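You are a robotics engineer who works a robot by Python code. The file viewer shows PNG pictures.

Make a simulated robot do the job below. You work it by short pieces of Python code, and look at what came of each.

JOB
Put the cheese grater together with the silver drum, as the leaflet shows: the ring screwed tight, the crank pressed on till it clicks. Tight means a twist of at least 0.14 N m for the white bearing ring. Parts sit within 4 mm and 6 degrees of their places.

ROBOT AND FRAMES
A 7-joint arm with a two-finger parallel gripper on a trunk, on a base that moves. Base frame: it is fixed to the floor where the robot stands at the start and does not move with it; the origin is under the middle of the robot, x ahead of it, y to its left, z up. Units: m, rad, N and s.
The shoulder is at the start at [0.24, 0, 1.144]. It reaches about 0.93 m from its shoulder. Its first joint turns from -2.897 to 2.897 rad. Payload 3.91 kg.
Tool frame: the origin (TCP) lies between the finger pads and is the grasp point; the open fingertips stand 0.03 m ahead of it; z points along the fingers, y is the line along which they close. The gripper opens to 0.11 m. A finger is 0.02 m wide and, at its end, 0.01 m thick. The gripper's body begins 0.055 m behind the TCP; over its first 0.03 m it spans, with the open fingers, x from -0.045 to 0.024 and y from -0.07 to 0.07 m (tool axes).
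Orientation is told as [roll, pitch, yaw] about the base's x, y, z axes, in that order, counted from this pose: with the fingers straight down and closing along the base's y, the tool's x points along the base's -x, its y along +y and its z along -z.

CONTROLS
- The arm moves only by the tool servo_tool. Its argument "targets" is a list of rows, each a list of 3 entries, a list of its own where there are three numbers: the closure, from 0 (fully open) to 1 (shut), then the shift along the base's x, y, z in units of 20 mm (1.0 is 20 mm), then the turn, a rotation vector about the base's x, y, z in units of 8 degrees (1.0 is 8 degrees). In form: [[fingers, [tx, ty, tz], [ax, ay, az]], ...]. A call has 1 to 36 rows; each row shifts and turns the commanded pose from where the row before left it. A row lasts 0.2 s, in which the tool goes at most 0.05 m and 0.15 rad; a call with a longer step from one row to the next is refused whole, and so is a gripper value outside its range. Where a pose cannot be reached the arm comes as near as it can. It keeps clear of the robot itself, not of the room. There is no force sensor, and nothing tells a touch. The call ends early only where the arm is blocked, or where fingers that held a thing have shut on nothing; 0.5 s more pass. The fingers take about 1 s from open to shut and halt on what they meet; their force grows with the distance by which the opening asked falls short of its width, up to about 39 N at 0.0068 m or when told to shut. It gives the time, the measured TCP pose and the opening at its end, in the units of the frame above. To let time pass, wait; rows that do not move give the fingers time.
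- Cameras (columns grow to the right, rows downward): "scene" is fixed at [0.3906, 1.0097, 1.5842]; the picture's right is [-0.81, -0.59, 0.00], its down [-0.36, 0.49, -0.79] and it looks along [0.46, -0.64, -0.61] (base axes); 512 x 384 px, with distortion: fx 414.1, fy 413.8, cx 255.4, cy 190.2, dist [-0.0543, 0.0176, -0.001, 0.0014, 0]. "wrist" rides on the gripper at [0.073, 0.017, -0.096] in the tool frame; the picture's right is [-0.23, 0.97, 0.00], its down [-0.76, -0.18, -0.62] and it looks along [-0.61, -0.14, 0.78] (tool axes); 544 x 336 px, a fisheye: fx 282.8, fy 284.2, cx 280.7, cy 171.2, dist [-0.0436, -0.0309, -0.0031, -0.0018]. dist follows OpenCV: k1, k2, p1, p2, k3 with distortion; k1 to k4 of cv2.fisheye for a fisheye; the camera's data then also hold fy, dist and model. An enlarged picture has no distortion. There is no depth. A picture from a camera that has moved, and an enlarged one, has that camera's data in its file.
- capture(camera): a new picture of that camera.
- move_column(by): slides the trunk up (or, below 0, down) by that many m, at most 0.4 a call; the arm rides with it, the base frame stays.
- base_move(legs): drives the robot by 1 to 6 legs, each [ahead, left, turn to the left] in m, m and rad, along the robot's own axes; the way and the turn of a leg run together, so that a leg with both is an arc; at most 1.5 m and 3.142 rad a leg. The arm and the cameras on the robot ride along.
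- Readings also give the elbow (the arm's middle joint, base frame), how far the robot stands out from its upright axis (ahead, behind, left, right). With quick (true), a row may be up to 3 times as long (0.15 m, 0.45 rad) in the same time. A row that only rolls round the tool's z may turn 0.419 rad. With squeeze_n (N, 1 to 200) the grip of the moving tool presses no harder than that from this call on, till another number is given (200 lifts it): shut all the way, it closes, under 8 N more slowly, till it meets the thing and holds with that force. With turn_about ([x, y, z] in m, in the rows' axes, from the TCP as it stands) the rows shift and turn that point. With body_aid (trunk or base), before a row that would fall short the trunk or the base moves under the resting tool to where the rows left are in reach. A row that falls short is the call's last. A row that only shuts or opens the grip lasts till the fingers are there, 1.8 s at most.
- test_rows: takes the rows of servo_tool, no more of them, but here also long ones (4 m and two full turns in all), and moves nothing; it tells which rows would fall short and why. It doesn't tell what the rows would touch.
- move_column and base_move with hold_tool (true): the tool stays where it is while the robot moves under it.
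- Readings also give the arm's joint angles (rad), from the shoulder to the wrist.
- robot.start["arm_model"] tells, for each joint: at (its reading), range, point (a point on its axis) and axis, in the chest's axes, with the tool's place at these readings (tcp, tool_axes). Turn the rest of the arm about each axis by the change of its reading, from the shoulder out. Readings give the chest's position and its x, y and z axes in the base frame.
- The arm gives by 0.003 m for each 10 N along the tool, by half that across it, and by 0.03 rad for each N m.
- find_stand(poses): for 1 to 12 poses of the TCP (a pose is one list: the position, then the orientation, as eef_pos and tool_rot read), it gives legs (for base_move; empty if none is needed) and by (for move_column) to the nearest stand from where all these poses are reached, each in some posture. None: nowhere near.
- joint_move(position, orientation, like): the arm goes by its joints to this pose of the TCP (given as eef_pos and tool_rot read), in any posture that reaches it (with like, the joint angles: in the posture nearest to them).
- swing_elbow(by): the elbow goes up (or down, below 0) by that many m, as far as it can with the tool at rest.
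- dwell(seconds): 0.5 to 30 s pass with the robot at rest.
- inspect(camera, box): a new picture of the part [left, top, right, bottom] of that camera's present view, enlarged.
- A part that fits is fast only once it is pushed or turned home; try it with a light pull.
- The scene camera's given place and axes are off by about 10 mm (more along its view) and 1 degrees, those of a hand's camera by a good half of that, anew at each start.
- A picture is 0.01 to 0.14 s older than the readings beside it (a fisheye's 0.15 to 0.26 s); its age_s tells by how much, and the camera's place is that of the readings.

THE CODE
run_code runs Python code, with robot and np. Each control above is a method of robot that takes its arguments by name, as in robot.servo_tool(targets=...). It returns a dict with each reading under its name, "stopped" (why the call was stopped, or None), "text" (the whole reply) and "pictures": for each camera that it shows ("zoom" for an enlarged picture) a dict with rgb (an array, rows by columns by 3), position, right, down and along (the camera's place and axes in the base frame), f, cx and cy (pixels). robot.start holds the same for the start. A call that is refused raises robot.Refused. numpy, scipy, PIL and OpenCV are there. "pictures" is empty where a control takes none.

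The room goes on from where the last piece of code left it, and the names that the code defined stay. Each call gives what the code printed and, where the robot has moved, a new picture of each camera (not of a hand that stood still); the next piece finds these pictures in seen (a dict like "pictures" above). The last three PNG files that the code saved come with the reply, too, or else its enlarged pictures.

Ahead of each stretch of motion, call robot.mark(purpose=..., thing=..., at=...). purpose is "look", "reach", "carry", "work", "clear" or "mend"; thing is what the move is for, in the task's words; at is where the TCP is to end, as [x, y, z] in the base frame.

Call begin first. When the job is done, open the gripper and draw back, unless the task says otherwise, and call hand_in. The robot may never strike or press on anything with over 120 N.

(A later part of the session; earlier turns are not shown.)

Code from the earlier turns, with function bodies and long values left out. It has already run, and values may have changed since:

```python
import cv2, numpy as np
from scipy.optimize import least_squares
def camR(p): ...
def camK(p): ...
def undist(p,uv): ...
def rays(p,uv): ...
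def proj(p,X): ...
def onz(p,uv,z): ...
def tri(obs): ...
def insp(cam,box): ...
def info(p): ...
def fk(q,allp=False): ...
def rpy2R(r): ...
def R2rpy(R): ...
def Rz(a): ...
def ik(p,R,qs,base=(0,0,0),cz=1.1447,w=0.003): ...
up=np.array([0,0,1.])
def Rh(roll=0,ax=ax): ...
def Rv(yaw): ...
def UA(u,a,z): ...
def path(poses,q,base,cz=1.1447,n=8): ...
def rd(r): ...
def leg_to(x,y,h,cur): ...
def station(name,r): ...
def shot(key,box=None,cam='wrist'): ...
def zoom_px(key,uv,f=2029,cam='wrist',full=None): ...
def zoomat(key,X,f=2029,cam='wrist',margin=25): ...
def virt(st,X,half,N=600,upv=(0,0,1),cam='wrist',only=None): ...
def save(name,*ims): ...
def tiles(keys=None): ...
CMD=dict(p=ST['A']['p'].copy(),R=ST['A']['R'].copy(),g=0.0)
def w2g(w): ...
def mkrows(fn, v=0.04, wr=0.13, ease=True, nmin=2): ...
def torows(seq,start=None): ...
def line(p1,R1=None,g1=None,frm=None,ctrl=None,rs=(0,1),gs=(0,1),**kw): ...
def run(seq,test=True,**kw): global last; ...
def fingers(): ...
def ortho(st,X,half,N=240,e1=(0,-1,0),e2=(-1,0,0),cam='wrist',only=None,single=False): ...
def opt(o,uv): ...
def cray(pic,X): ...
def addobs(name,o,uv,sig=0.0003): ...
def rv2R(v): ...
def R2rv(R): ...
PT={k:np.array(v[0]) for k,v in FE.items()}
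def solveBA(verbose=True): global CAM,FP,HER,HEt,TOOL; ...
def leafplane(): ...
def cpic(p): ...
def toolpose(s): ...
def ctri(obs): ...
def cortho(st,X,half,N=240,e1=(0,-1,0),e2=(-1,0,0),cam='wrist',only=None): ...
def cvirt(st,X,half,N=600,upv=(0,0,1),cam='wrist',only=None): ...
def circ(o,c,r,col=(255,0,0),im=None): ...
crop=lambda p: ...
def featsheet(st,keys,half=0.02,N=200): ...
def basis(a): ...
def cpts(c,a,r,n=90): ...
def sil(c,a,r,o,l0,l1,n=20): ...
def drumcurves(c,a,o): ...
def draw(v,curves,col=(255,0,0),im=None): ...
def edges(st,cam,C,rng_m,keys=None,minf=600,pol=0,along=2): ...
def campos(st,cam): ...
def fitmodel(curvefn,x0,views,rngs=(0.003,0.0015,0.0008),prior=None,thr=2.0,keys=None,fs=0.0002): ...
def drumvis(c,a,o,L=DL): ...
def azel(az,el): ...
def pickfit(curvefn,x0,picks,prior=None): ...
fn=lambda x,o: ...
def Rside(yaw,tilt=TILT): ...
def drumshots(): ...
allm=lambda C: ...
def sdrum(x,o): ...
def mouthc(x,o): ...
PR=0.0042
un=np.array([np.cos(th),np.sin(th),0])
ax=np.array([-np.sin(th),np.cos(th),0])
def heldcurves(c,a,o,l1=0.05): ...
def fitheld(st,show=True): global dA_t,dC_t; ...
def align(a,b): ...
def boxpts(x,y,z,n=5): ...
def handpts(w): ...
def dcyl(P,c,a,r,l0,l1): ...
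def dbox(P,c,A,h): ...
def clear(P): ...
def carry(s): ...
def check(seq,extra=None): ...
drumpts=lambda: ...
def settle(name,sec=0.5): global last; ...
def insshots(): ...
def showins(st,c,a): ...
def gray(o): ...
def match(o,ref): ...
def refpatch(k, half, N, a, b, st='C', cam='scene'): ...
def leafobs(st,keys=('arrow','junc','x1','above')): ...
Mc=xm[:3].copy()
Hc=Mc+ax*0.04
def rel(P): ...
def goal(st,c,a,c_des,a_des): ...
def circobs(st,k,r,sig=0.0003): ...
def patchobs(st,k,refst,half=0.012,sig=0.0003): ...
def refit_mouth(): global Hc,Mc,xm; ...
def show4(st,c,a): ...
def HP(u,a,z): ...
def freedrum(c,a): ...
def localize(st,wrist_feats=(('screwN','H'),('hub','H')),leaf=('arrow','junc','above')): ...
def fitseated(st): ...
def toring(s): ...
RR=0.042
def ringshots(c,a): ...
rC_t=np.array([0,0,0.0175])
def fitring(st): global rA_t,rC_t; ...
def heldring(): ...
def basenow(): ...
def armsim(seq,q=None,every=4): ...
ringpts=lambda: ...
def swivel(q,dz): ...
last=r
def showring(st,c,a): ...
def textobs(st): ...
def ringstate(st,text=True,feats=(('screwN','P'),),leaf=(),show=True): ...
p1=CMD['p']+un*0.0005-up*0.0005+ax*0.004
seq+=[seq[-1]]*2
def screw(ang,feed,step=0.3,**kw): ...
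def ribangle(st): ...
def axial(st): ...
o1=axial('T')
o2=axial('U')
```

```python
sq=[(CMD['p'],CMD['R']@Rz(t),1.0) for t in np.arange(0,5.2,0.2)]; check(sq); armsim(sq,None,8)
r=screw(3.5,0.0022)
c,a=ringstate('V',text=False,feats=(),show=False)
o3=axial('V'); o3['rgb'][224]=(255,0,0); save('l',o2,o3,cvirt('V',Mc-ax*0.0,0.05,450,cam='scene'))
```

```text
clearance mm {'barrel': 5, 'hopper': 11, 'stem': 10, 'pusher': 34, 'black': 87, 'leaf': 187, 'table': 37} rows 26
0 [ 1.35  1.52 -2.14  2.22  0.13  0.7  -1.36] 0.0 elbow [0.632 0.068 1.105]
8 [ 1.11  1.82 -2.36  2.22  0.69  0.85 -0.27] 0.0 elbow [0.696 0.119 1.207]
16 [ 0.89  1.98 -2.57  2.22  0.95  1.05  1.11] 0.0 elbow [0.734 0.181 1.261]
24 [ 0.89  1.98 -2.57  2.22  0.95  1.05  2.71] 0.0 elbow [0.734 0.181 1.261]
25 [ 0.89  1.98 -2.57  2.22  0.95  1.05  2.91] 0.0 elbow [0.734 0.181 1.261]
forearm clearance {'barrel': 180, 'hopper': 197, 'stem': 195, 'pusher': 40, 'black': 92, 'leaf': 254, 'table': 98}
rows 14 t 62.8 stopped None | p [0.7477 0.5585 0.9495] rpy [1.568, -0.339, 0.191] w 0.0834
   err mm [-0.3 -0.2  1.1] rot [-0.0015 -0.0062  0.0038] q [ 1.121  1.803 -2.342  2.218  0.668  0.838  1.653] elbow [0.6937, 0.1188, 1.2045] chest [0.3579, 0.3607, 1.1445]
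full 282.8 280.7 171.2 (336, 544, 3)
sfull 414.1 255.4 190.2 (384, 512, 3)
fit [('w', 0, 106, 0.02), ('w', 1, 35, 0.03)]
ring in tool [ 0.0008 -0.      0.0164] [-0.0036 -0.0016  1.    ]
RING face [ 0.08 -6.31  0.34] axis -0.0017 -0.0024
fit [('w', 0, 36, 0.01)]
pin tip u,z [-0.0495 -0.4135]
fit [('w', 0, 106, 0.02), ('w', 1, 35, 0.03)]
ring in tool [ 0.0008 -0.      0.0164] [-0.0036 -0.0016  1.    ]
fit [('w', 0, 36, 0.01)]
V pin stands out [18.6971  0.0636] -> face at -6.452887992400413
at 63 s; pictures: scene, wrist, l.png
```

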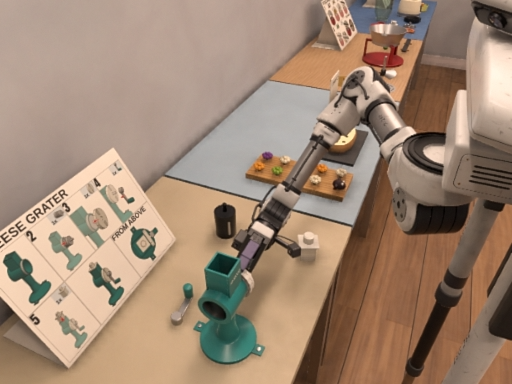

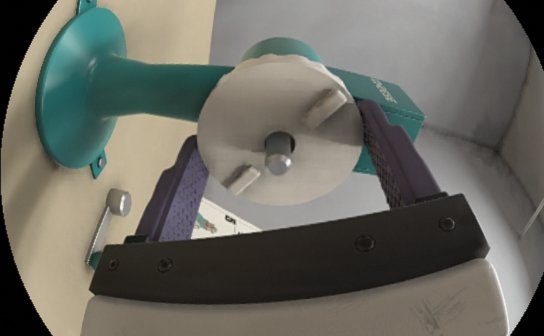

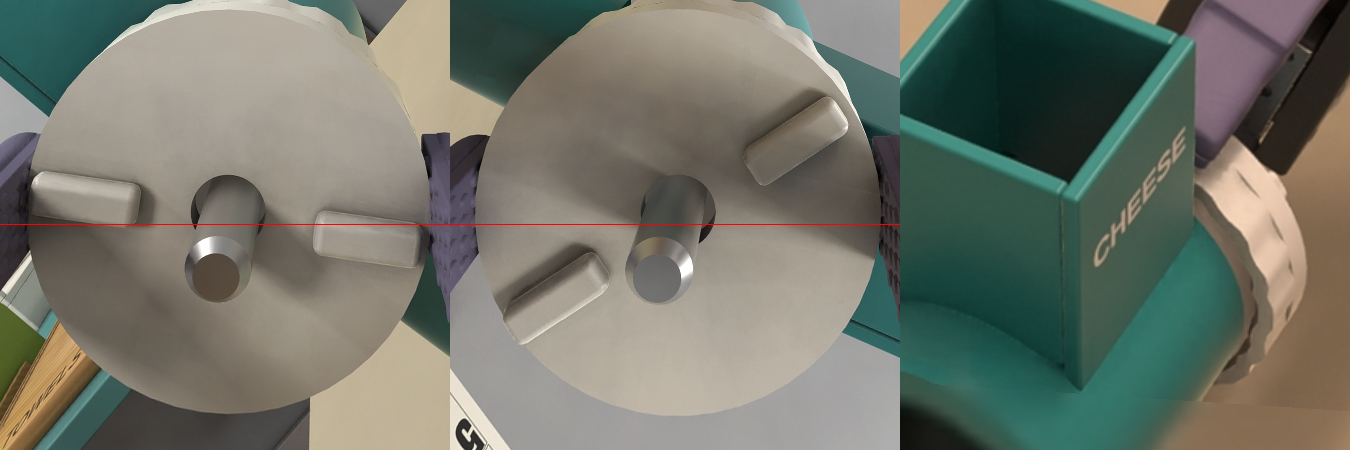

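```python
def farshots():
    for k in ['screwN','screwF','hub','tC','tE']: zoomat(k,PT[k],2029)
farshots()
p,R=CMD['p'].copy(),CMD['R'].copy()
seq=[(p,R,1.0)]*3+[(p,R@Rz(t),1.0) for t in (0.05,0.10,0.15,0.20,0.20)]
r=run(seq,squeeze_n=16)
c,a=ringstate('W',text=False,feats=(),show=False); farshots()
o4=axial('W'); o4['rgb'][224]=(255,0,0); save('l',o3,o4)
```

```text
rows 8 t 64.6 stopped None | p [0.7479 0.5586 0.9495] rpy [1.568, -0.144, 0.184] w 0.0833
   err mm [-0.1 -0.1  1.1] rot [-0.0007 -0.0111 -0.0026] q [ 1.121  1.806 -2.344  2.222  0.677  0.836  1.84 ] elbow [0.6941, 0.1142, 1.2036] chest [0.358, 0.3608, 1.1441]
full 282.8 280.7 171.2 (336, 544, 3)
sfull 414.1 255.4 190.2 (384, 512, 3)
fit [('w', 0, 105, 0.02), ('w', 1, 32, 0.05)]
ring in tool [0.0013 0.0001 0.0161] [0.0018 0.0021 1.    ]
RING face [-0.6  -7.07  0.43] axis -0.0026 -0.0005
fit [('w', 0, 36, 0.03)]
pin tip u,z [-0.1206 -0.4141]
fit [('w', 0, 105, 0.03), ('w', 1, 32, 0.05)]
ring in tool [0.0013 0.0001 0.0161] [0.0017 0.0021 1.    ]
fit [('w', 0, 36, 0.0)]
W pin stands out [18.7032  0.0065] -> face at -6.446777453280784
at 65 s; pictures: scene, wrist, l.png
```

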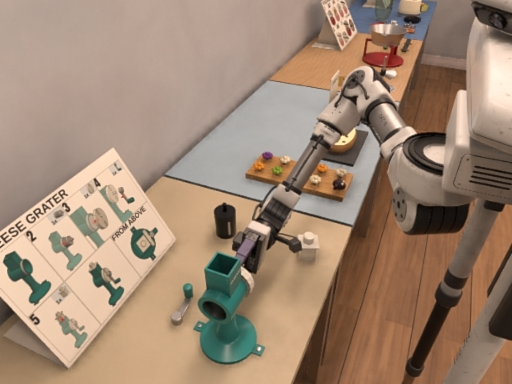

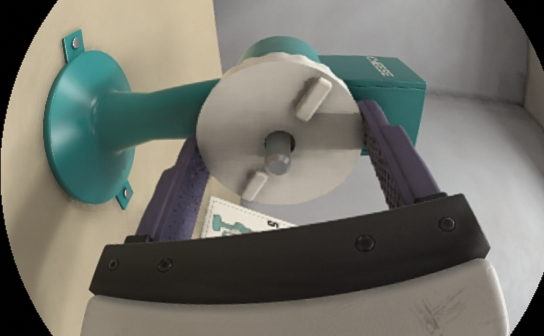

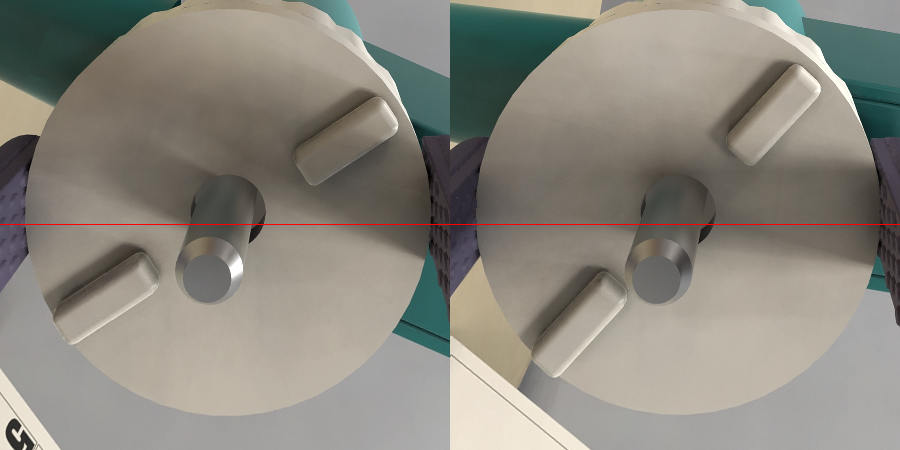

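```python
robot.mark(purpose='clear',thing='white bearing ring',at=[float(x) for x in CMD['p']-ax*0.04])
p,R=CMD['p'].copy(),CMD['R'].copy()
r=run([(p,R,w2g(0.104))],squeeze_n=200); station('X',r); shot('full'); shot('sfull',cam='scene'); farshots()
tp,tR=toolpose('X'); ringshots(HP(0,-0.0064,0),ax)
def camrays(st):
    out={}
    for k,(a_,b_,rs,h) in dict(screwN=((0,-1,0),(-1,0,0),'X',0.01),screwF=((0,-1,0),(-1,0,0),'X',0.01),tC=(-ax,-up,'X',0.007),tE=(-ax,-up,'X',0.007)).items():
        ref=cvirt('X',PT[k],0.006,120); v=cvirt(st,PT[k],0.012,240); ref['N']=120; uv,sc=match(v,ref)
        d=rays(v,uv)[0]; out[k]=toolpose(st)[1].T@d; print(st,k,uv-119.5,round(sc,2))
    return out
def pnp(st):
    d=camrays(st); tp,tR=toolpose('X'); o=tp+tR@HEt
    def f(x):
        R=tR@rv2R(x[3:]); p=tp+x[:3]; r=[]
        for k in d: v=R.T@(PT[k]-p)-HEt; r.append((v/np.linalg.norm(v)-d[k])/0.0003)
        return np.concatenate(r+[x[:3]/0.001,x[3:5]/0.003,x[5:]/0.02])
    return least_squares(f,np.zeros(6),x_scale=0.001).x
x=pnp('W'); print('loaded minus free',x,'torque',-x[5]/0.03)
KO=[cortho(s,PT['hub']+np.array([0.01,-0.03,-0.008]),0.055,440,cam=cm) for s,cm in [('A','wrist'),('L','wrist'),('C','scene')]]; save('l',*KO)
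```

```text
rows 1 t 65.4 stopped None | p [0.748  0.5586 0.9496] rpy [1.565, -0.134, 0.186] w 0.104
   err mm [ 0.  -0.1  1.2] rot [-0.0054 -0.0019 -0.001 ] q [ 1.119  1.812 -2.344  2.224  0.681  0.836  1.848] elbow [0.6962, 0.1147, 1.2029] chest [0.3581, 0.3608, 1.1441]
full 282.8 280.7 171.2 (336, 544, 3)
sfull 414.1 255.4 190.2 (384, 512, 3)
W screwN [-34. -16.] 1.0
W screwF [-33.  23.] 0.33
W tC [ 13. -10.] 0.99
W tE [12. -8.] 0.99
loaded minus free [ 0.0003  0.0006  0.0005  0.005  -0.0022 -0.0307] torque 1.0231803120968979
at 65 s; pictures: scene, wrist, l.png
```

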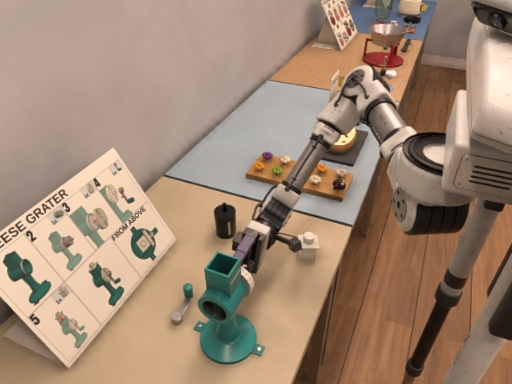

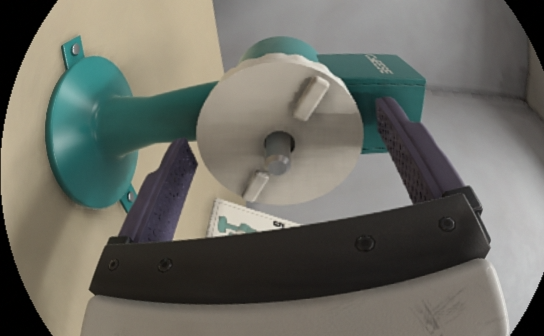

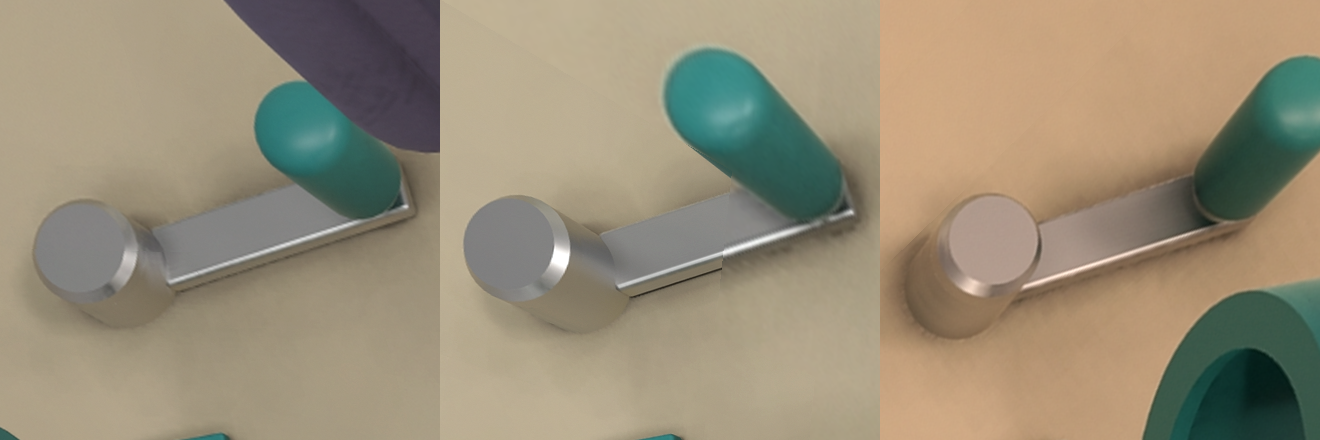

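```python
def hubc(x,o): return [allm(cpts(x[:3],up,x[3],60))]+[allm(s) for s in sil(x[:3],-up,x[4],o,0.003,0.011,8)]
xh=fitmodel(hubc,[*PT['hub'],0.011,0.013],[(s,'wrist') for s in 'BCEHL']+[('C','scene')],rngs=(0.0008,0.0005),thr=0.5); print(xh,xh[3:]*1e3)
HB=xh[:3].copy(); HR1,HR2=xh[3:]; kaz=np.radians(-72.3); kd=azel(kaz,0)
_clear=clear
def clear(P):
    d=_clear(P); d['ring']=dcyl(P,Mc,ax,0.042,-0.0115,0.009); d['pin']=dcyl(P,Mc,ax,0.006,-0.0252,0); return d
gpk=np.array([HB[0],HB[1],0.836]); p0=CMD['p'].copy(); R0=CMD['R'].copy(); g0=CMD['g']
Rk=Rv(kaz+np.pi)
pr=p0-ax*0.03
s1=[(p0-ax*0.01,R0,g0),(pr,R0,g0)]+line(gpk+up*0.035,Rk,w2g(0.05),frm=(pr,R0,g0),ctrl=[pr-ax*0.06+un*0.02,HP(0.15,-0.09,0.02),gpk+up*0.14+un*0.015],rs=(0.05,0.8),gs=(0.2,0.6),v=0.035,wr=0.135)
check(s1[1:]); q=armsim(s1,None,4)
kd_t=Rk.T@kd
crankpts=lambda:np.vstack([cpts(np.array([0,0,z]),up,0.013,8) for z in (0.016,0.036)]+[cpts(kd_t*0.065+np.array([0,0,z]),up,0.011,8) for z in (-0.009,0.036)])
s2=line(gpk,frm=s1[-1]); check(s2); q=armsim(s2,q,9)
Ri=Rh(np.pi,ax)
prek=HP(0,-0.0252-0.036-0.012,0)
s3=line(prek,Ri,1.0,frm=(gpk,Rk,1.0),ctrl=[gpk+up*0.19+un*0.01,HP(0.12,-0.13,0.09),prek-ax*0.04+up*0.01],rs=(0.25,0.97),v=0.03,wr=0.125)
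w_=last['grip_width']; last['grip_width']=0.026; check(s3,crankpts()); last['grip_width']=w_; q=armsim(s3,q,4)
```

```text
fit [('w', 0, 59, 0.07), ('w', 1, 8, 0.04), ('w', 2, 8, 0.09), ('w', 0, 60, 0.03), ('w', 1, 8, 0.04), ('w', 2, 8, 0.0), ('w', 0, 60, 0.12), ('w', 1, 8, 0.21), ('w', 2, 8, 0.12), ('w', 0, 60, 0.12), ('w', 1, 8, 0.04), ('w', 2, 8, 0.04), ('w', 0, 60, 0.11), ('w', 1, 8, 0.16), ('w', 2, 8, 0.17), ('s', 0, 60, 0.05), ('s', 1, 8, 0.14), ('s', 2, 8, 0.23)]
[0.8591 0.65   0.8191 0.011  0.013 ] [10.972 12.993]
clearance mm {'barrel': 15, 'hopper': 29, 'stem': 31, 'pusher': 36, 'black': 62, 'leaf': 104, 'table': 41, 'ring': 15, 'pin': 34} rows 20
0 [ 1.13  1.82 -2.36  2.21  0.66  0.87  1.85] 0.0 elbow [0.691 0.114 1.207]
4 [ 1.06  1.98 -2.37  2.07  0.49  1.01  1.91] 0.0 elbow [0.698 0.141 1.263]
8 [ 0.85  2.16 -2.37  1.92  0.26  1.02  1.92] 0.0 elbow [0.722 0.214 1.323]
12 [ 0.73  2.16 -2.17  1.84 -0.28  0.95  2.18] 0.0 elbow [0.738 0.251 1.329]
16 [ 0.54  2.16 -2.1   1.85 -0.84  0.94  2.46] 0.0 elbow [0.758 0.311 1.331]
20 [ 0.31  2.08 -2.23  1.85 -1.14  0.86  2.67] 0.0 elbow [0.783 0.376 1.299]
forearm clearance {'barrel': 93, 'hopper': 60, 'stem': 113, 'pusher': 36, 'black': 64, 'leaf': 183, 'table': 98, 'ring': 92, 'pin': 129}
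clearance mm {'barrel': 16, 'hopper': 35, 'stem': 26, 'pusher': 240, 'black': 179, 'leaf': 97, 'table': 6, 'ring': 19, 'pin': 56} rows 2
0 [ 0.29  2.05 -2.26  1.84 -1.17  0.84  2.69] 0.0 elbow [0.787 0.381 1.289]
1 [ 0.28  2.02 -2.29  1.83 -1.2   0.82  2.7 ] 0.0 elbow [0.792 0.385 1.278]
forearm clearance {'barrel': 70, 'hopper': 46, 'stem': 87, 'pusher': 300, 'black': 251, 'leaf': 183, 'table': 191, 'ring': 70, 'pin': 107}
clearance mm {'barrel': 16, 'hopper': 20, 'stem': 32, 'pusher': 22, 'black': 90, 'leaf': 103, 'table': 15, 'ring': 19, 'pin': 14} rows 19
0 [ 0.29  2.04 -2.27  1.84 -1.18  0.84  2.69] 0.0 elbow [0.788 0.381 1.287]
4 [ 0.54  2.16 -1.99  1.93 -1.08  1.03  2.58] 0.0 elbow [0.756 0.311 1.333]
8 [ 1.06  2.   -1.72  2.09 -0.92  0.9   2.28] 0.0 elbow [0.699 0.157 1.29 ]
12 [ 1.41  1.61 -1.7   2.19 -0.78  0.89  1.96] 0.0 elbow [0.619 0.059 1.155]
16 [ 1.64  1.21 -1.86  2.2  -0.65  0.95  1.67] 0.0 elbow [0.536 0.056 1.007]
18 [ 1.68  1.08 -1.93  2.17 -0.61  0.97  1.59] 0.0 elbow [0.518 0.074 0.963]
forearm clearance {'barrel': 80, 'hopper': 51, 'stem': 98, 'pusher': 29, 'black': 90, 'leaf': 189, 'table': 99, 'ring': 79, 'pin': 116}
at 65 s; pictures: none, as the robot has not moved
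```

```python
robot.mark(purpose='reach',thing='crank',at=[float(x) for x in gpk])
s1=[(p0-ax*0.01,R0,g0),(pr,R0,g0)]+line(gpk+up*0.025,Rk,w2g(0.05),frm=(pr,R0,g0),ctrl=[pr-ax*0.06+un*0.02,HP(0.15,-0.09,0.02),gpk+up*0.14+un*0.015],rs=(0.05,0.8),gs=(0.2,0.6),v=0.03,wr=0.135)
s1+=[s1[-1]]*2
r=run(s1); station('Y',r); shot('full'); shot('sfull',cam='scene')
zoomat('hub',HB-up*0.005,1800); zoomat('arm',HB+kd*0.03-up*0.014,1200); zoomat('knob',HB+kd*0.06,800); zoomat('screwF',PT['screwF'],1800)
x=fitmodel(lambda x,o:hubc([*x,HR1,HR2],o) if False else hubc(np.r_[x,HR1,HR2],o),HB,[('Y','wrist')],rngs=(0.0015,0.0008,0.0004),thr=0.5,prior=lambda x:[(x[2]-HB[2])/0.0005]); print(x)
tp,tR=toolpose('Y'); hb_t=tR.T@(x-tp); print('hub in tool',hb_t,tR[:,2])
v=cvirt('Y',HB+kd*0.015,0.05,700); save('l',draw(v,[C for C,m in hubc(np.r_[x,HR1,HR2],v['position'])]))
```

```text
rows 24 t 70.3 stopped None | p [0.862  0.6495 0.8625] rpy [-0.001, 0.004, 1.881] w 0.0498
   err mm [ 2.9 -0.5  1.5] rot [-0.0035 -0.0022  0.0013] q [ 0.449  1.841 -1.998  1.843 -1.403  1.1    2.766] elbow [0.807, 0.3291, 1.226] chest [0.358, 0.3608, 1.144]
full 282.8 280.7 171.2 (336, 544, 3)
sfull 414.1 255.4 190.2 (384, 512, 3)
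fit [('w', 0, 60, 0.01), ('w', 1, 8, 0.17), ('w', 2, 8, 0.1)]
[0.86   0.6489 0.8186]
hub in tool [-0.0005  0.0022  0.0424] [ 0.0022 -0.0026 -1.    ]
at 70 s; pictures: scene, wrist, l.png
```

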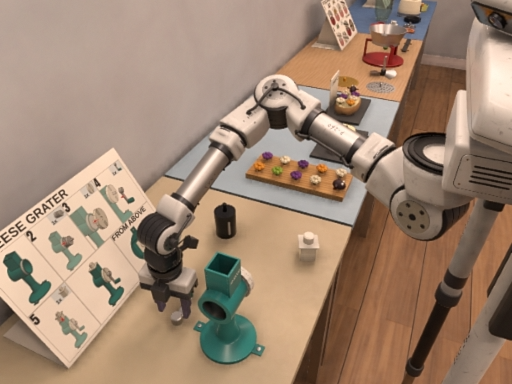

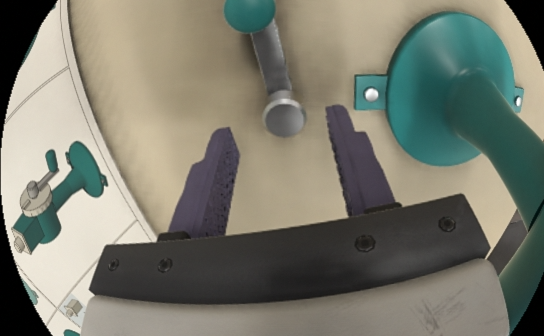

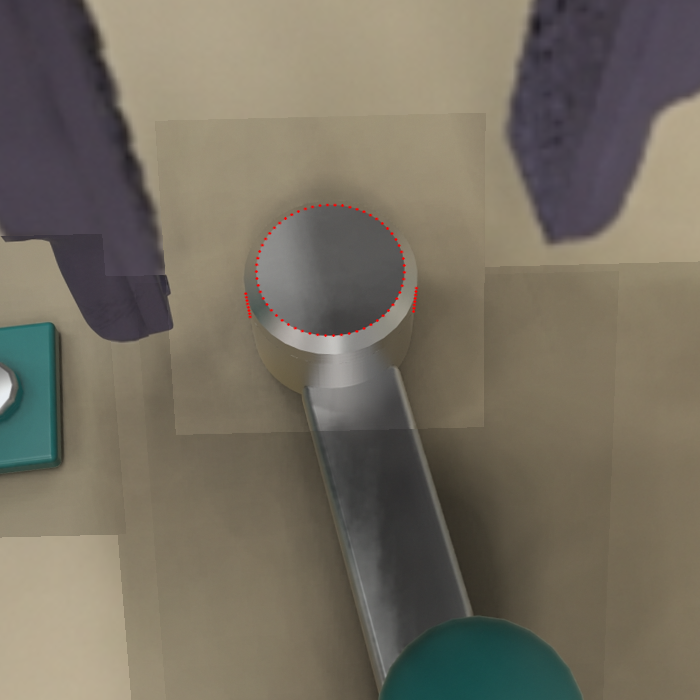

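```python
p1=CMD['p']+tR@np.array([-0.0005,0.0018,0.0268])
seq=line(p1,None,w2g(0.04),v=0.012)+[(p1,CMD['R'],w2g(0.04)),(p1,CMD['R'],1.0),(p1,CMD['R'],1.0)]
r=run(seq,squeeze_n=30)
if r and 0.021<r['grip_width']<0.028:
    robot.mark(purpose='carry',thing='crank',at=[float(x) for x in HP(0,-0.047,0)])
    r=run(line(p1+up*0.02,v=0.01))
station('Z',r); shot('full')
hC_t=np.array([0,0,0.0155]); hA_t=np.array([0,0,1.])
def hubshots():
    tp,tR=toolpose(CUR)
    zoomat('hubz',tp+tR@(hC_t+[0.003,0,0.004]),2029); zoomat('arm',tp+tR@np.array([0.03,0,0.03]),1400); zoomat('knob',tp+tR@np.array([0.062,0,0.0]),900)
hubshots()
def hubcurves(c,a,o,xd):
    C2=cpts(c+a*0.002,a,HR2,60); return [allm(cpts(c,a,HR1,60)),allm(C2)]
def fithub(st):
    global hC_t,hA_t
    tp,tR=toolpose(st)
    def f(x,o):
        a=tR@np.array([x[3],x[4],1.]); a/=np.linalg.norm(a); return hubcurves(tp+tR@x[:3],a,o,tR[:,0])
    x=fitmodel(f,[*hC_t,*hA_t[:2]],[(st,'wrist')],rngs=(0.0008,0.0005,0.0003),thr=0.5,fs=0.0001,prior=lambda x:[x[3]/0.02,x[4]/0.005])
    hC_t=x[:3]; hA_t=np.array([x[3],x[4],1.]); hA_t/=np.linalg.norm(hA_t); print('hub in tool',hC_t,hA_t); return tp+tR@hC_t,tR@hA_t
c,a=fithub('Z'); tp,tR=toolpose('Z')
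vZ=cvirt('Z',tp+tR@np.array([0.025,0,0.02]),0.045,700,upv=-tR[:,0]); save('l',draw(vZ,[C for C,m in hubcurves(c,a,vZ['position'],None)]))
```

```text
rows 7 t 72.3 stopped None | p [0.8592 0.6503 0.8352] rpy [-0.001, 0.004, 1.881] w 0.0249
   err mm [1.9 0.5 1. ] rot [-0.0035 -0.0022  0.0013] q [ 0.428  1.803 -2.04   1.831 -1.447  1.066  2.786] elbow [0.8095, 0.3324, 1.2099] chest [0.358, 0.3608, 1.144]
rows 4 t 73.4 stopped None | p [0.8573 0.6506 0.8555] rpy [-0.001, 0.004, 1.881] w 0.0249
   err mm [0.  0.8 1.3] rot [-0.0035 -0.0022  0.0013] q [ 0.442  1.834 -2.007  1.848 -1.414  1.089  2.779] elbow [0.8067, 0.3337, 1.2237] chest [0.358, 0.3608, 1.144]
full 282.8 280.7 171.2 (336, 544, 3)
fit [('w', 0, 60, 0.01), ('w', 1, 56, 0.02)]
hub in tool [ 0.0006 -0.      0.0154] [ 0.001  -0.0006  1.    ]
at 73 s; pictures: scene, wrist, l.png
```

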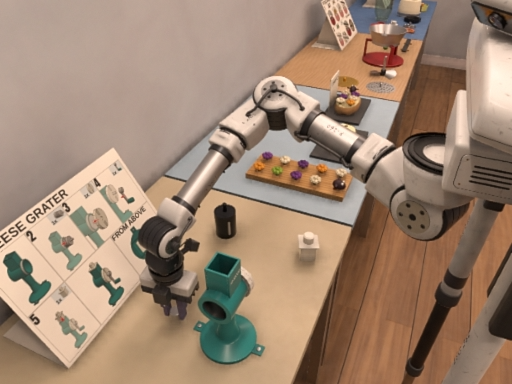

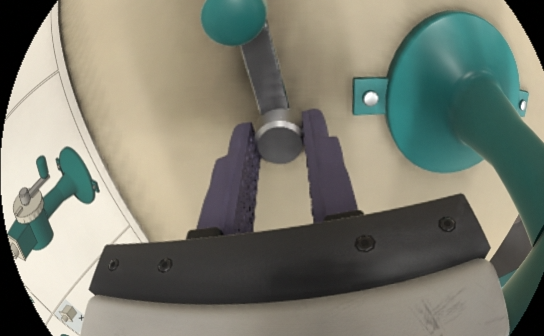

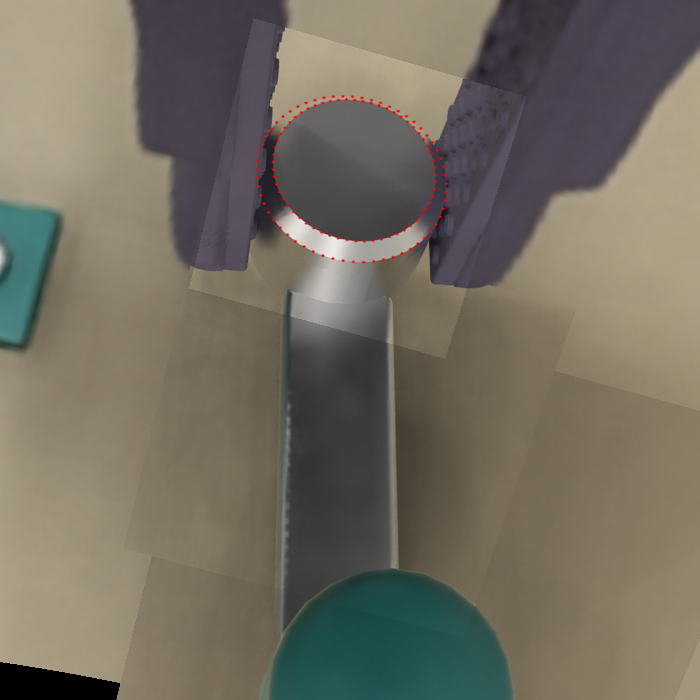

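```python
Ri=Rh(np.pi,ax); Ri=align(Ri@hA_t,ax)@Ri
prek=HP(0,-0.0252-0.021-0.0195,-0.0007)-Ri@hC_t
s3=line(prek,Ri,1.0,ctrl=[gpk+up*0.19+un*0.012,HP(0.12,-0.13,0.09),prek-ax*0.035+up*0.01],rs=(0.22,0.97),v=0.028,wr=0.125); s3+=[s3[-1]]*2
check(s3,crankpts()); armsim(s3,None,10)
r=run(s3)
def crankstate(st):
    station(st,last); shot('full'); shot('sfull',cam='scene'); hubshots(); ringshots(HP(0,-0.0064,0),ax); zoomat('pinz',HP(0,-0.022,0),2029); zoomat('sd',Mc-ax*0.035,2400,cam='scene')
    c,a=fithub(st)
    # the ring, seen by the same camera, tells this stop's offset
    x=fitmodel(lambda x,o:[allm(cpts(HP(*x)-ax*0.00645,ax,RR,180))],crankstate.x,[(st,'wrist')],rngs=(0.002,0.001,0.0004),thr=1.0,fs=0.0001); print('ring offset mm',x*1e3)
    off=HP(*x)-Mc; print('HUB top',rel(c-off),'mouth',rel(c+a*0.0195-off),'axis',round(a@un,4),round(a@up,4))
    v=cvirt(st,Mc-ax*0.015,0.05,700); v2=cvirt(st,Mc-ax*0.035,0.045,700,cam='scene')
    pin=lambda o:[cpts(HP(0,-0.02515,-0.0007)+o,ax,PR,24),cpts(HP(0,-0.00645,0)+o,ax,RR),cpts(HP(0,-0.00645,0)+o,ax,0.0078,24)]
    save('l',draw(v,[C for C,m in hubcurves(c,a,0,0)],im=draw(v,pin(off),(255,255,0))),draw(v2,[cpts(c-off+a*t,a,HR2,30) for t in (0.002,0.0195)],im=draw(v2,pin(0),(255,255,0))))
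    return c,a,off
crankstate.x=np.zeros(3)
c,a,off=crankstate('a')
```

```text
clearance mm {'barrel': 15, 'hopper': 22, 'stem': 30, 'pusher': 19, 'black': 90, 'leaf': 113, 'table': 32, 'ring': 18, 'pin': 21} rows 20
0 [ 0.45  1.85 -1.99  1.85 -1.39  1.1   2.77] 0.0 elbow [0.803 0.328 1.23 ]
10 [ 1.32  1.56 -1.58  2.16 -0.99  1.02  2.18] 0.0 elbow [0.646 0.074 1.141]
19 [ 1.75  0.95 -1.87  2.16 -0.74  1.08  1.71] 0.0 elbow [0.498 0.096 0.926]
forearm clearance {'barrel': 91, 'hopper': 55, 'stem': 110, 'pusher': 22, 'black': 91, 'leaf': 199, 'table': 84, 'ring': 88, 'pin': 125}
rows 20 t 77.5 stopped None | p [0.7585 0.5012 0.9505] rpy [-2.148, -1.563, -2.379] w 0.0249
   err mm [ 0.3 -0.1  1.6] rot [ 0.0044 -0.0058  0.0007] q [ 1.754  0.948 -1.871  2.166 -0.738  1.086  1.71 ] elbow [0.4952, 0.0957, 0.9249] chest [0.3581, 0.3608, 1.1442]
full 282.8 280.7 171.2 (336, 544, 3)
sfull 414.1 255.4 190.2 (384, 512, 3)
fit [('w', 0, 60, 0.01), ('w', 1, 59, 0.02)]
hub in tool [ 0.0007 -0.      0.0155] [-0.0001 -0.      1.    ]
fit [('w', 0, 124, 0.04)]
ring offset mm [-1.2386 -0.0796 -0.3934]
HUB top [  0.91 -65.95   0.65] mouth [  0.88 -46.45   0.74] axis -0.0017 0.0043
at 78 s; pictures: scene, wrist, l.png
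```

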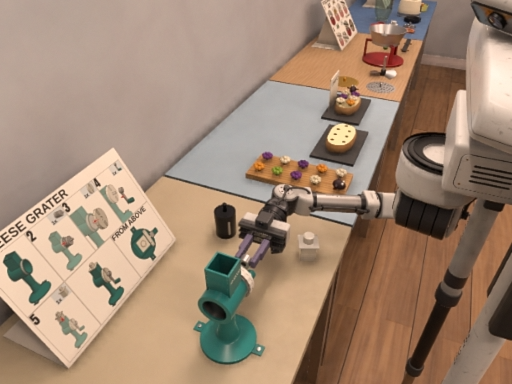

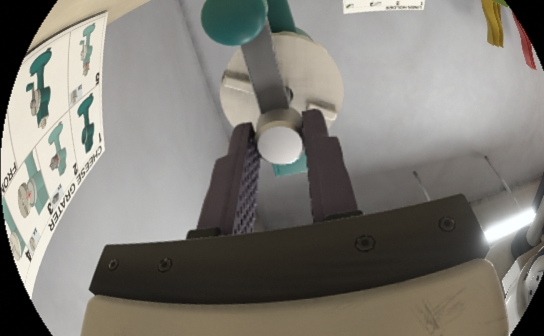

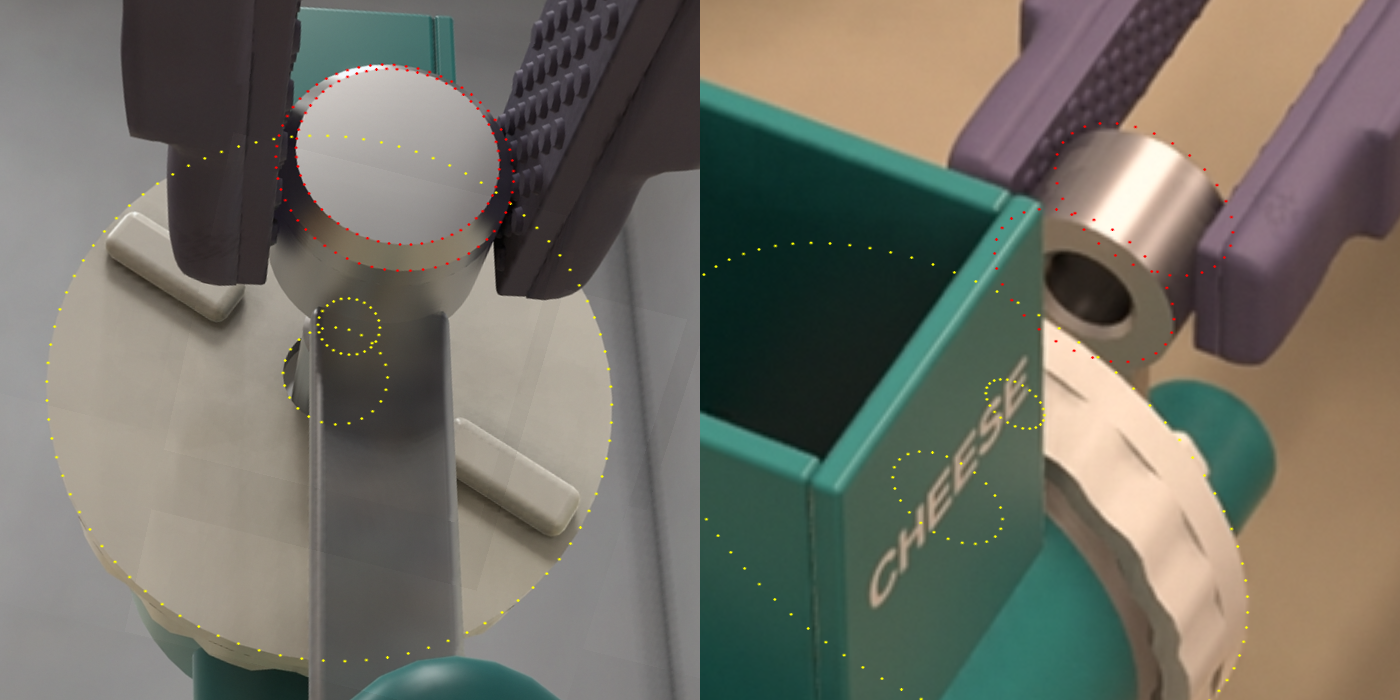

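```python
p1,R1=goal('a',c,a,HP(0,-0.0262-0.0195,-0.0004)+off,ax)
seq=line(p1,R1,rs=(0,0.6),v=0.008); seq+=[seq[-1]]*2
r=run(seq); c,a,off=crankstate('b')
```

```text
rows 6 t 78.8 stopped None | p [0.7553 0.5198 0.9492] rpy [-1.943, -1.564, -2.584] w 0.0249
   err mm [ 1.7 -1.3  1.3] rot [ 0.0068 -0.0052  0.0024] q [ 1.726  0.93  -1.89   2.187 -0.775  1.035  1.726] elbow [0.504, 0.1013, 0.917] chest [0.3581, 0.3608, 1.1444]
full 282.8 280.7 171.2 (336, 544, 3)
sfull 414.1 255.4 190.2 (384, 512, 3)
fit [('w', 0, 60, 0.01), ('w', 1, 59, 0.02)]
hub in tool [ 0.0006 -0.      0.0156] [-0.0016 -0.0001  1.    ]
fit [('w', 0, 143, 0.03)]
ring offset mm [-0.4273 -1.0858  0.0473]
HUB top [  0.24 -44.66  -1.24] mouth [  0.23 -25.16  -1.18] axis -0.0006 0.0029
at 79 s; pictures: scene, wrist, l.png
```

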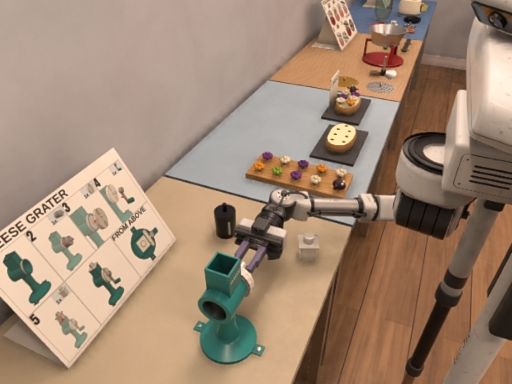

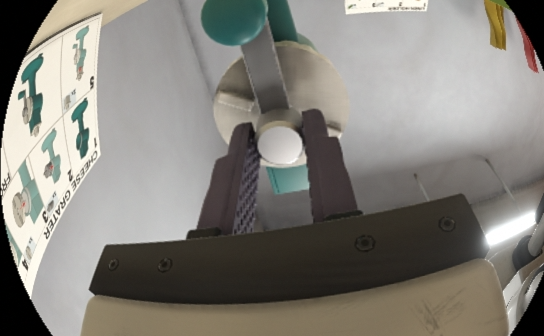

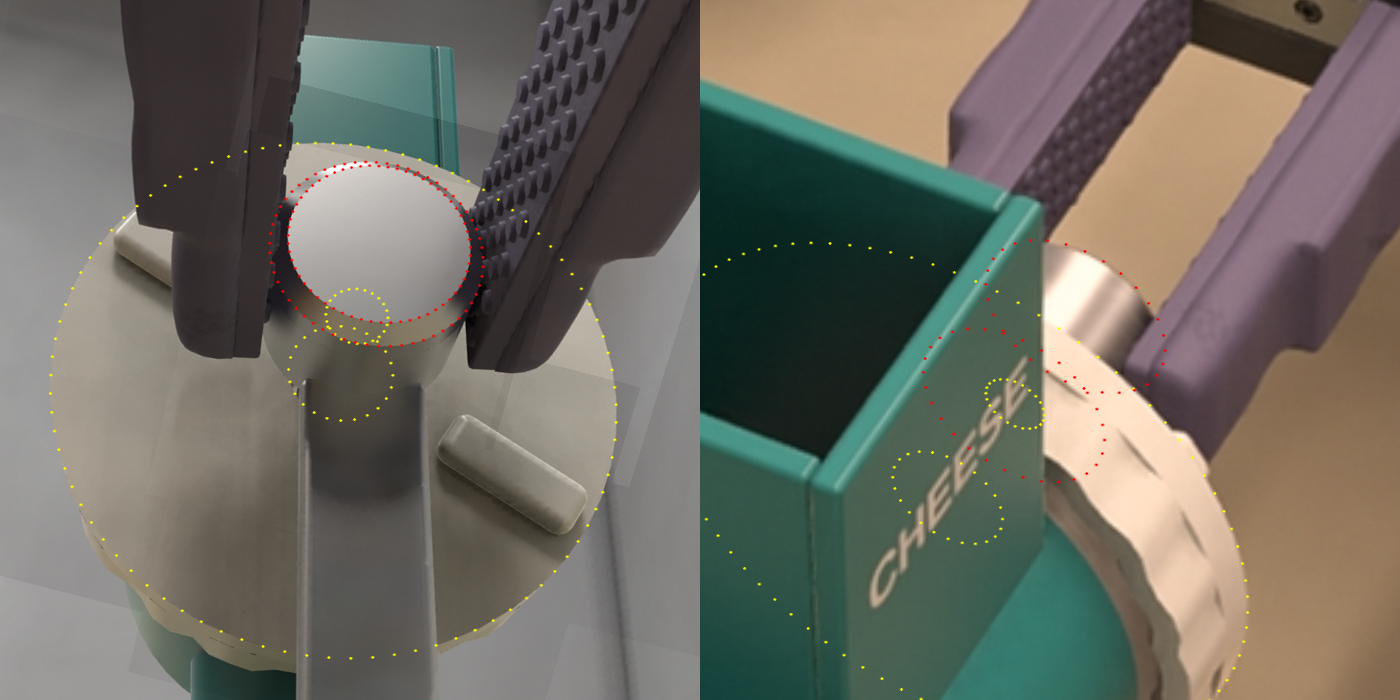

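```python
robot.mark(purpose='work',thing='crank',at=[float(x) for x in HP(0,-0.047,0)])
pb=CMD['p']+up*0.0006-un*0.0002; R=CMD['R'].copy()
seq=[(pb+ax*0.001,R,1.0)]+line(pb+ax*0.017,frm=(pb+ax*0.001,R,1.0),v=0.003); seq+=[seq[-1]]*2
r=run(seq,squeeze_n=200); c,a,off=crankstate('c')
```

```text
rows 10 t 80.9 stopped None | p [0.7524 0.5349 0.9481] rpy [0.853, -1.57, 0.904] w 0.0249
   err mm [ 2.1 -2.8 -0.4] rot [0.0026 0.0011 0.0032] q [ 1.696  0.934 -1.897  2.203 -0.791  0.993  1.745] elbow [0.5125, 0.1021, 0.9252] chest [0.3579, 0.3602, 1.1444]
full 282.8 280.7 171.2 (336, 544, 3)
sfull 414.1 255.4 190.2 (384, 512, 3)
fit [('w', 0, 60, 0.01), ('w', 1, 60, 0.02)]
hub in tool [ 0.0007 -0.      0.0155] [ 0.0005 -0.0004  1.    ]
fit [('w', 0, 143, 0.03)]
ring offset mm [0.2012 0.3402 0.4862]
HUB top [  0.21 -31.51  -0.92] mouth [  0.18 -12.01  -0.95] axis -0.0018 -0.0017
at 81 s; pictures: scene, wrist, l.png
```

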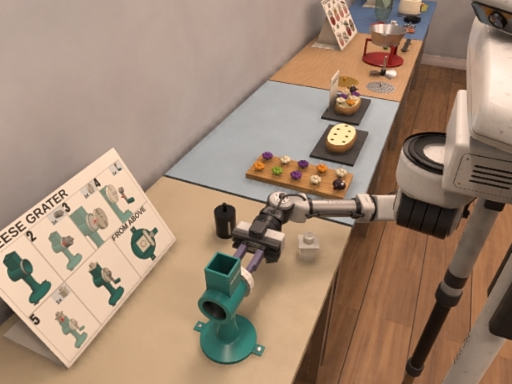

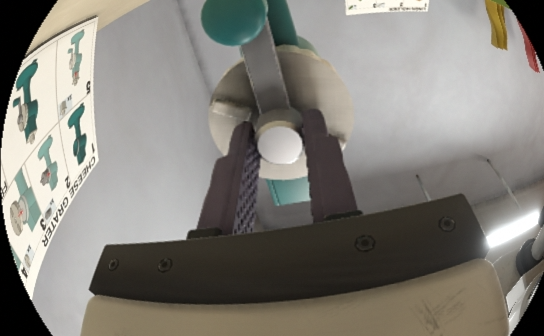

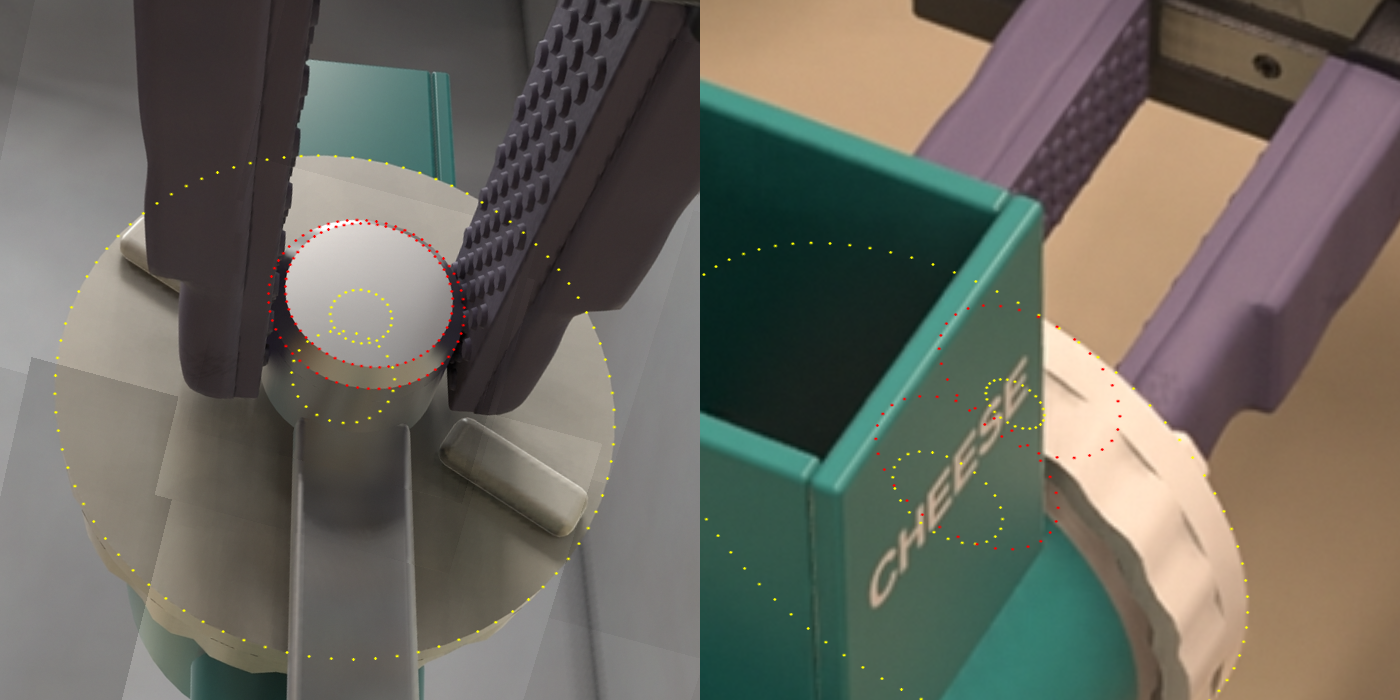

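```python
zoomat('sback',Hc+ax*0.044,2400,cam='scene')
p=CMD['p'].copy()
seq=[(p+ax*d,R,1.0) for d in (0.0015,0.003,0.003,0.0,-0.003,-0.005,-0.0062,-0.0062,-0.0062)]
r=run(seq); c,a,off=crankstate('d'); zoomat('sback',Hc+ax*0.044,2400,cam='scene')
save('l2',*[cvirt(s,Hc+ax*0.044,0.035,450,cam='scene') for s in ('L','c','d')])
```

```text
rows 9 t 82.8 stopped None | p [0.7532 0.5328 0.949 ] rpy [0.793, -1.569, 0.962] w 0.0249
   err mm [1.8 1.2 0.5] rot [0.0018 0.0016 0.0012] q [ 1.707  0.929 -1.894  2.203 -0.792  1.004  1.751] elbow [0.5115, 0.1036, 0.9172] chest [0.3588, 0.3611, 1.144]
full 282.8 280.7 171.2 (336, 544, 3)
sfull 414.1 255.4 190.2 (384, 512, 3)
fit [('w', 0, 60, 0.01), ('w', 1, 60, 0.02)]
hub in tool [ 0.0007 -0.      0.0155] [ 0.0008 -0.0001  1.    ]
fit [('w', 0, 142, 0.04)]
ring offset mm [0.8492 0.4104 0.0174]
HUB top [ -0.21 -33.74  -0.89] mouth [ -0.2  -14.24  -0.94] axis 0.0005 -0.0026
at 83 s; pictures: scene, wrist, l.png, l2.png
```

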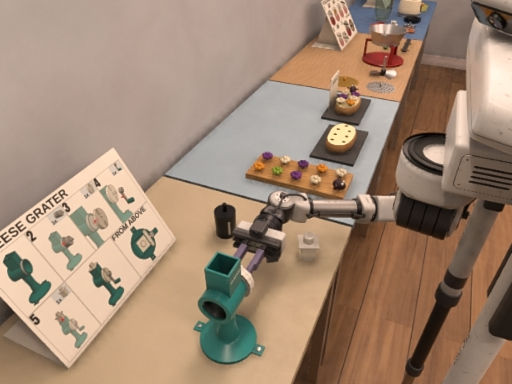

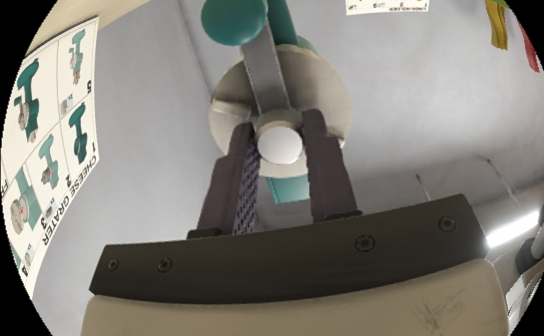

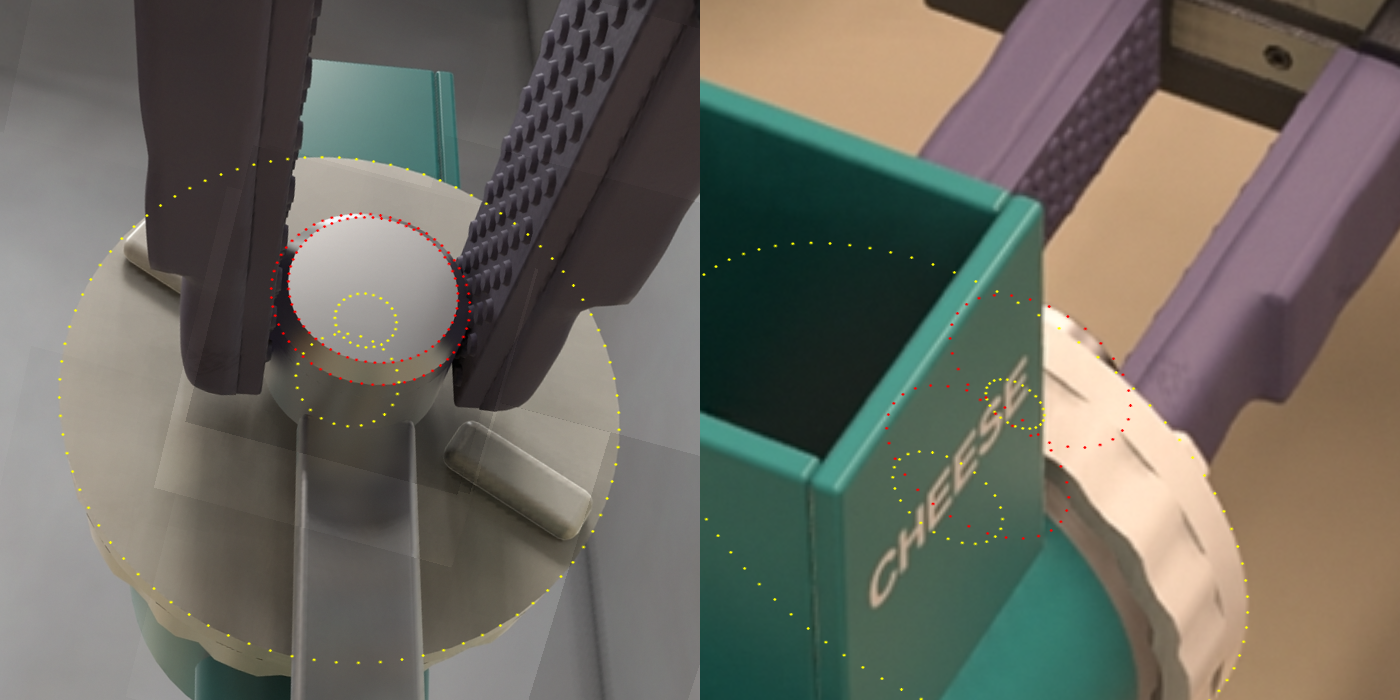

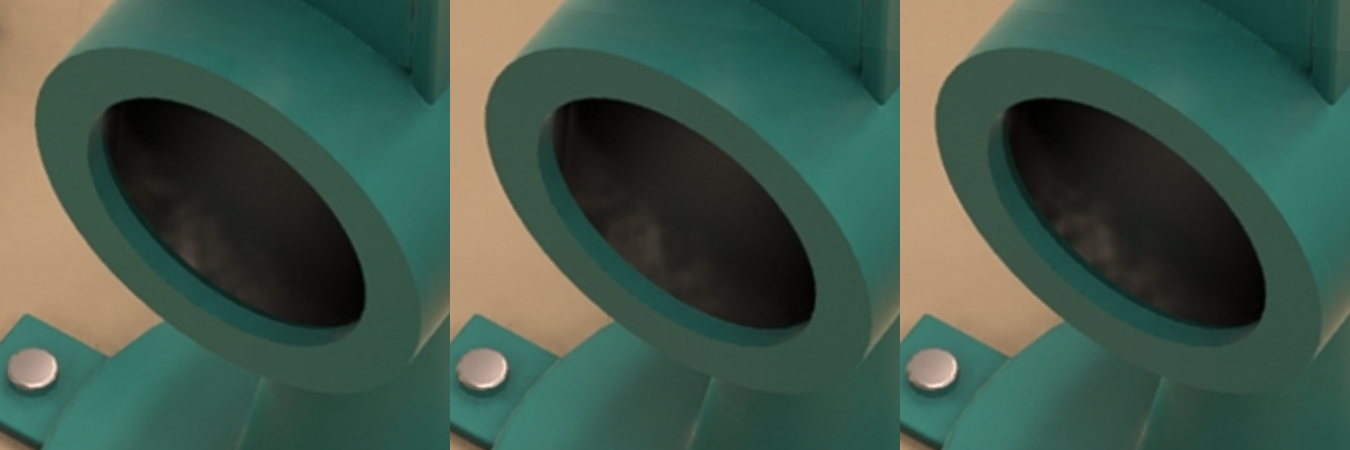

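```python
p=CMD['p'].copy()
r=run([(p-ax*d,R,1.0) for d in (0.0015,0.003,0.004,0.004,0.004)]); c,a,off=crankstate('e'); zoomat('sback',Hc+ax*0.044,2400,cam='scene')
save('l2',*[cvirt(s,Hc+ax*0.044,0.035,450,cam='scene') for s in ('L','d','e')])
PO=[cortho(s,PT['pusher']-up*0.018,0.045,450,cam=cm) for s,cm in [('A','wrist'),('B','wrist'),('E','wrist')]]; save('l3',*PO)
```

```text
rows 5 t 83.9 stopped None | p [0.7531 0.5268 0.9505] rpy [0.705, -1.57, 1.053] w 0.0249
   err mm [ 0.9 -0.9  2. ] rot [0.0026 0.001  0.0042] q [ 1.716  0.934 -1.892  2.199 -0.784  1.018  1.745] elbow [0.5071, 0.1031, 0.9203] chest [0.3588, 0.3609, 1.144]
full 282.8 280.7 171.2 (336, 544, 3)
sfull 414.1 255.4 190.2 (384, 512, 3)
fit [('w', 0, 60, 0.02), ('w', 1, 60, 0.02)]
hub in tool [ 0.0006 -0.      0.0155] [-0.0007  0.      1.    ]
fit [('w', 0, 145, 0.03)]
ring offset mm [-0.4394 -0.8657  0.8301]
HUB top [ -0.67 -39.17  -0.88] mouth [ -0.71 -19.67  -0.89] axis -0.0021 -0.0007
at 84 s; pictures: scene, wrist, l.png, l2.png, l3.png
```

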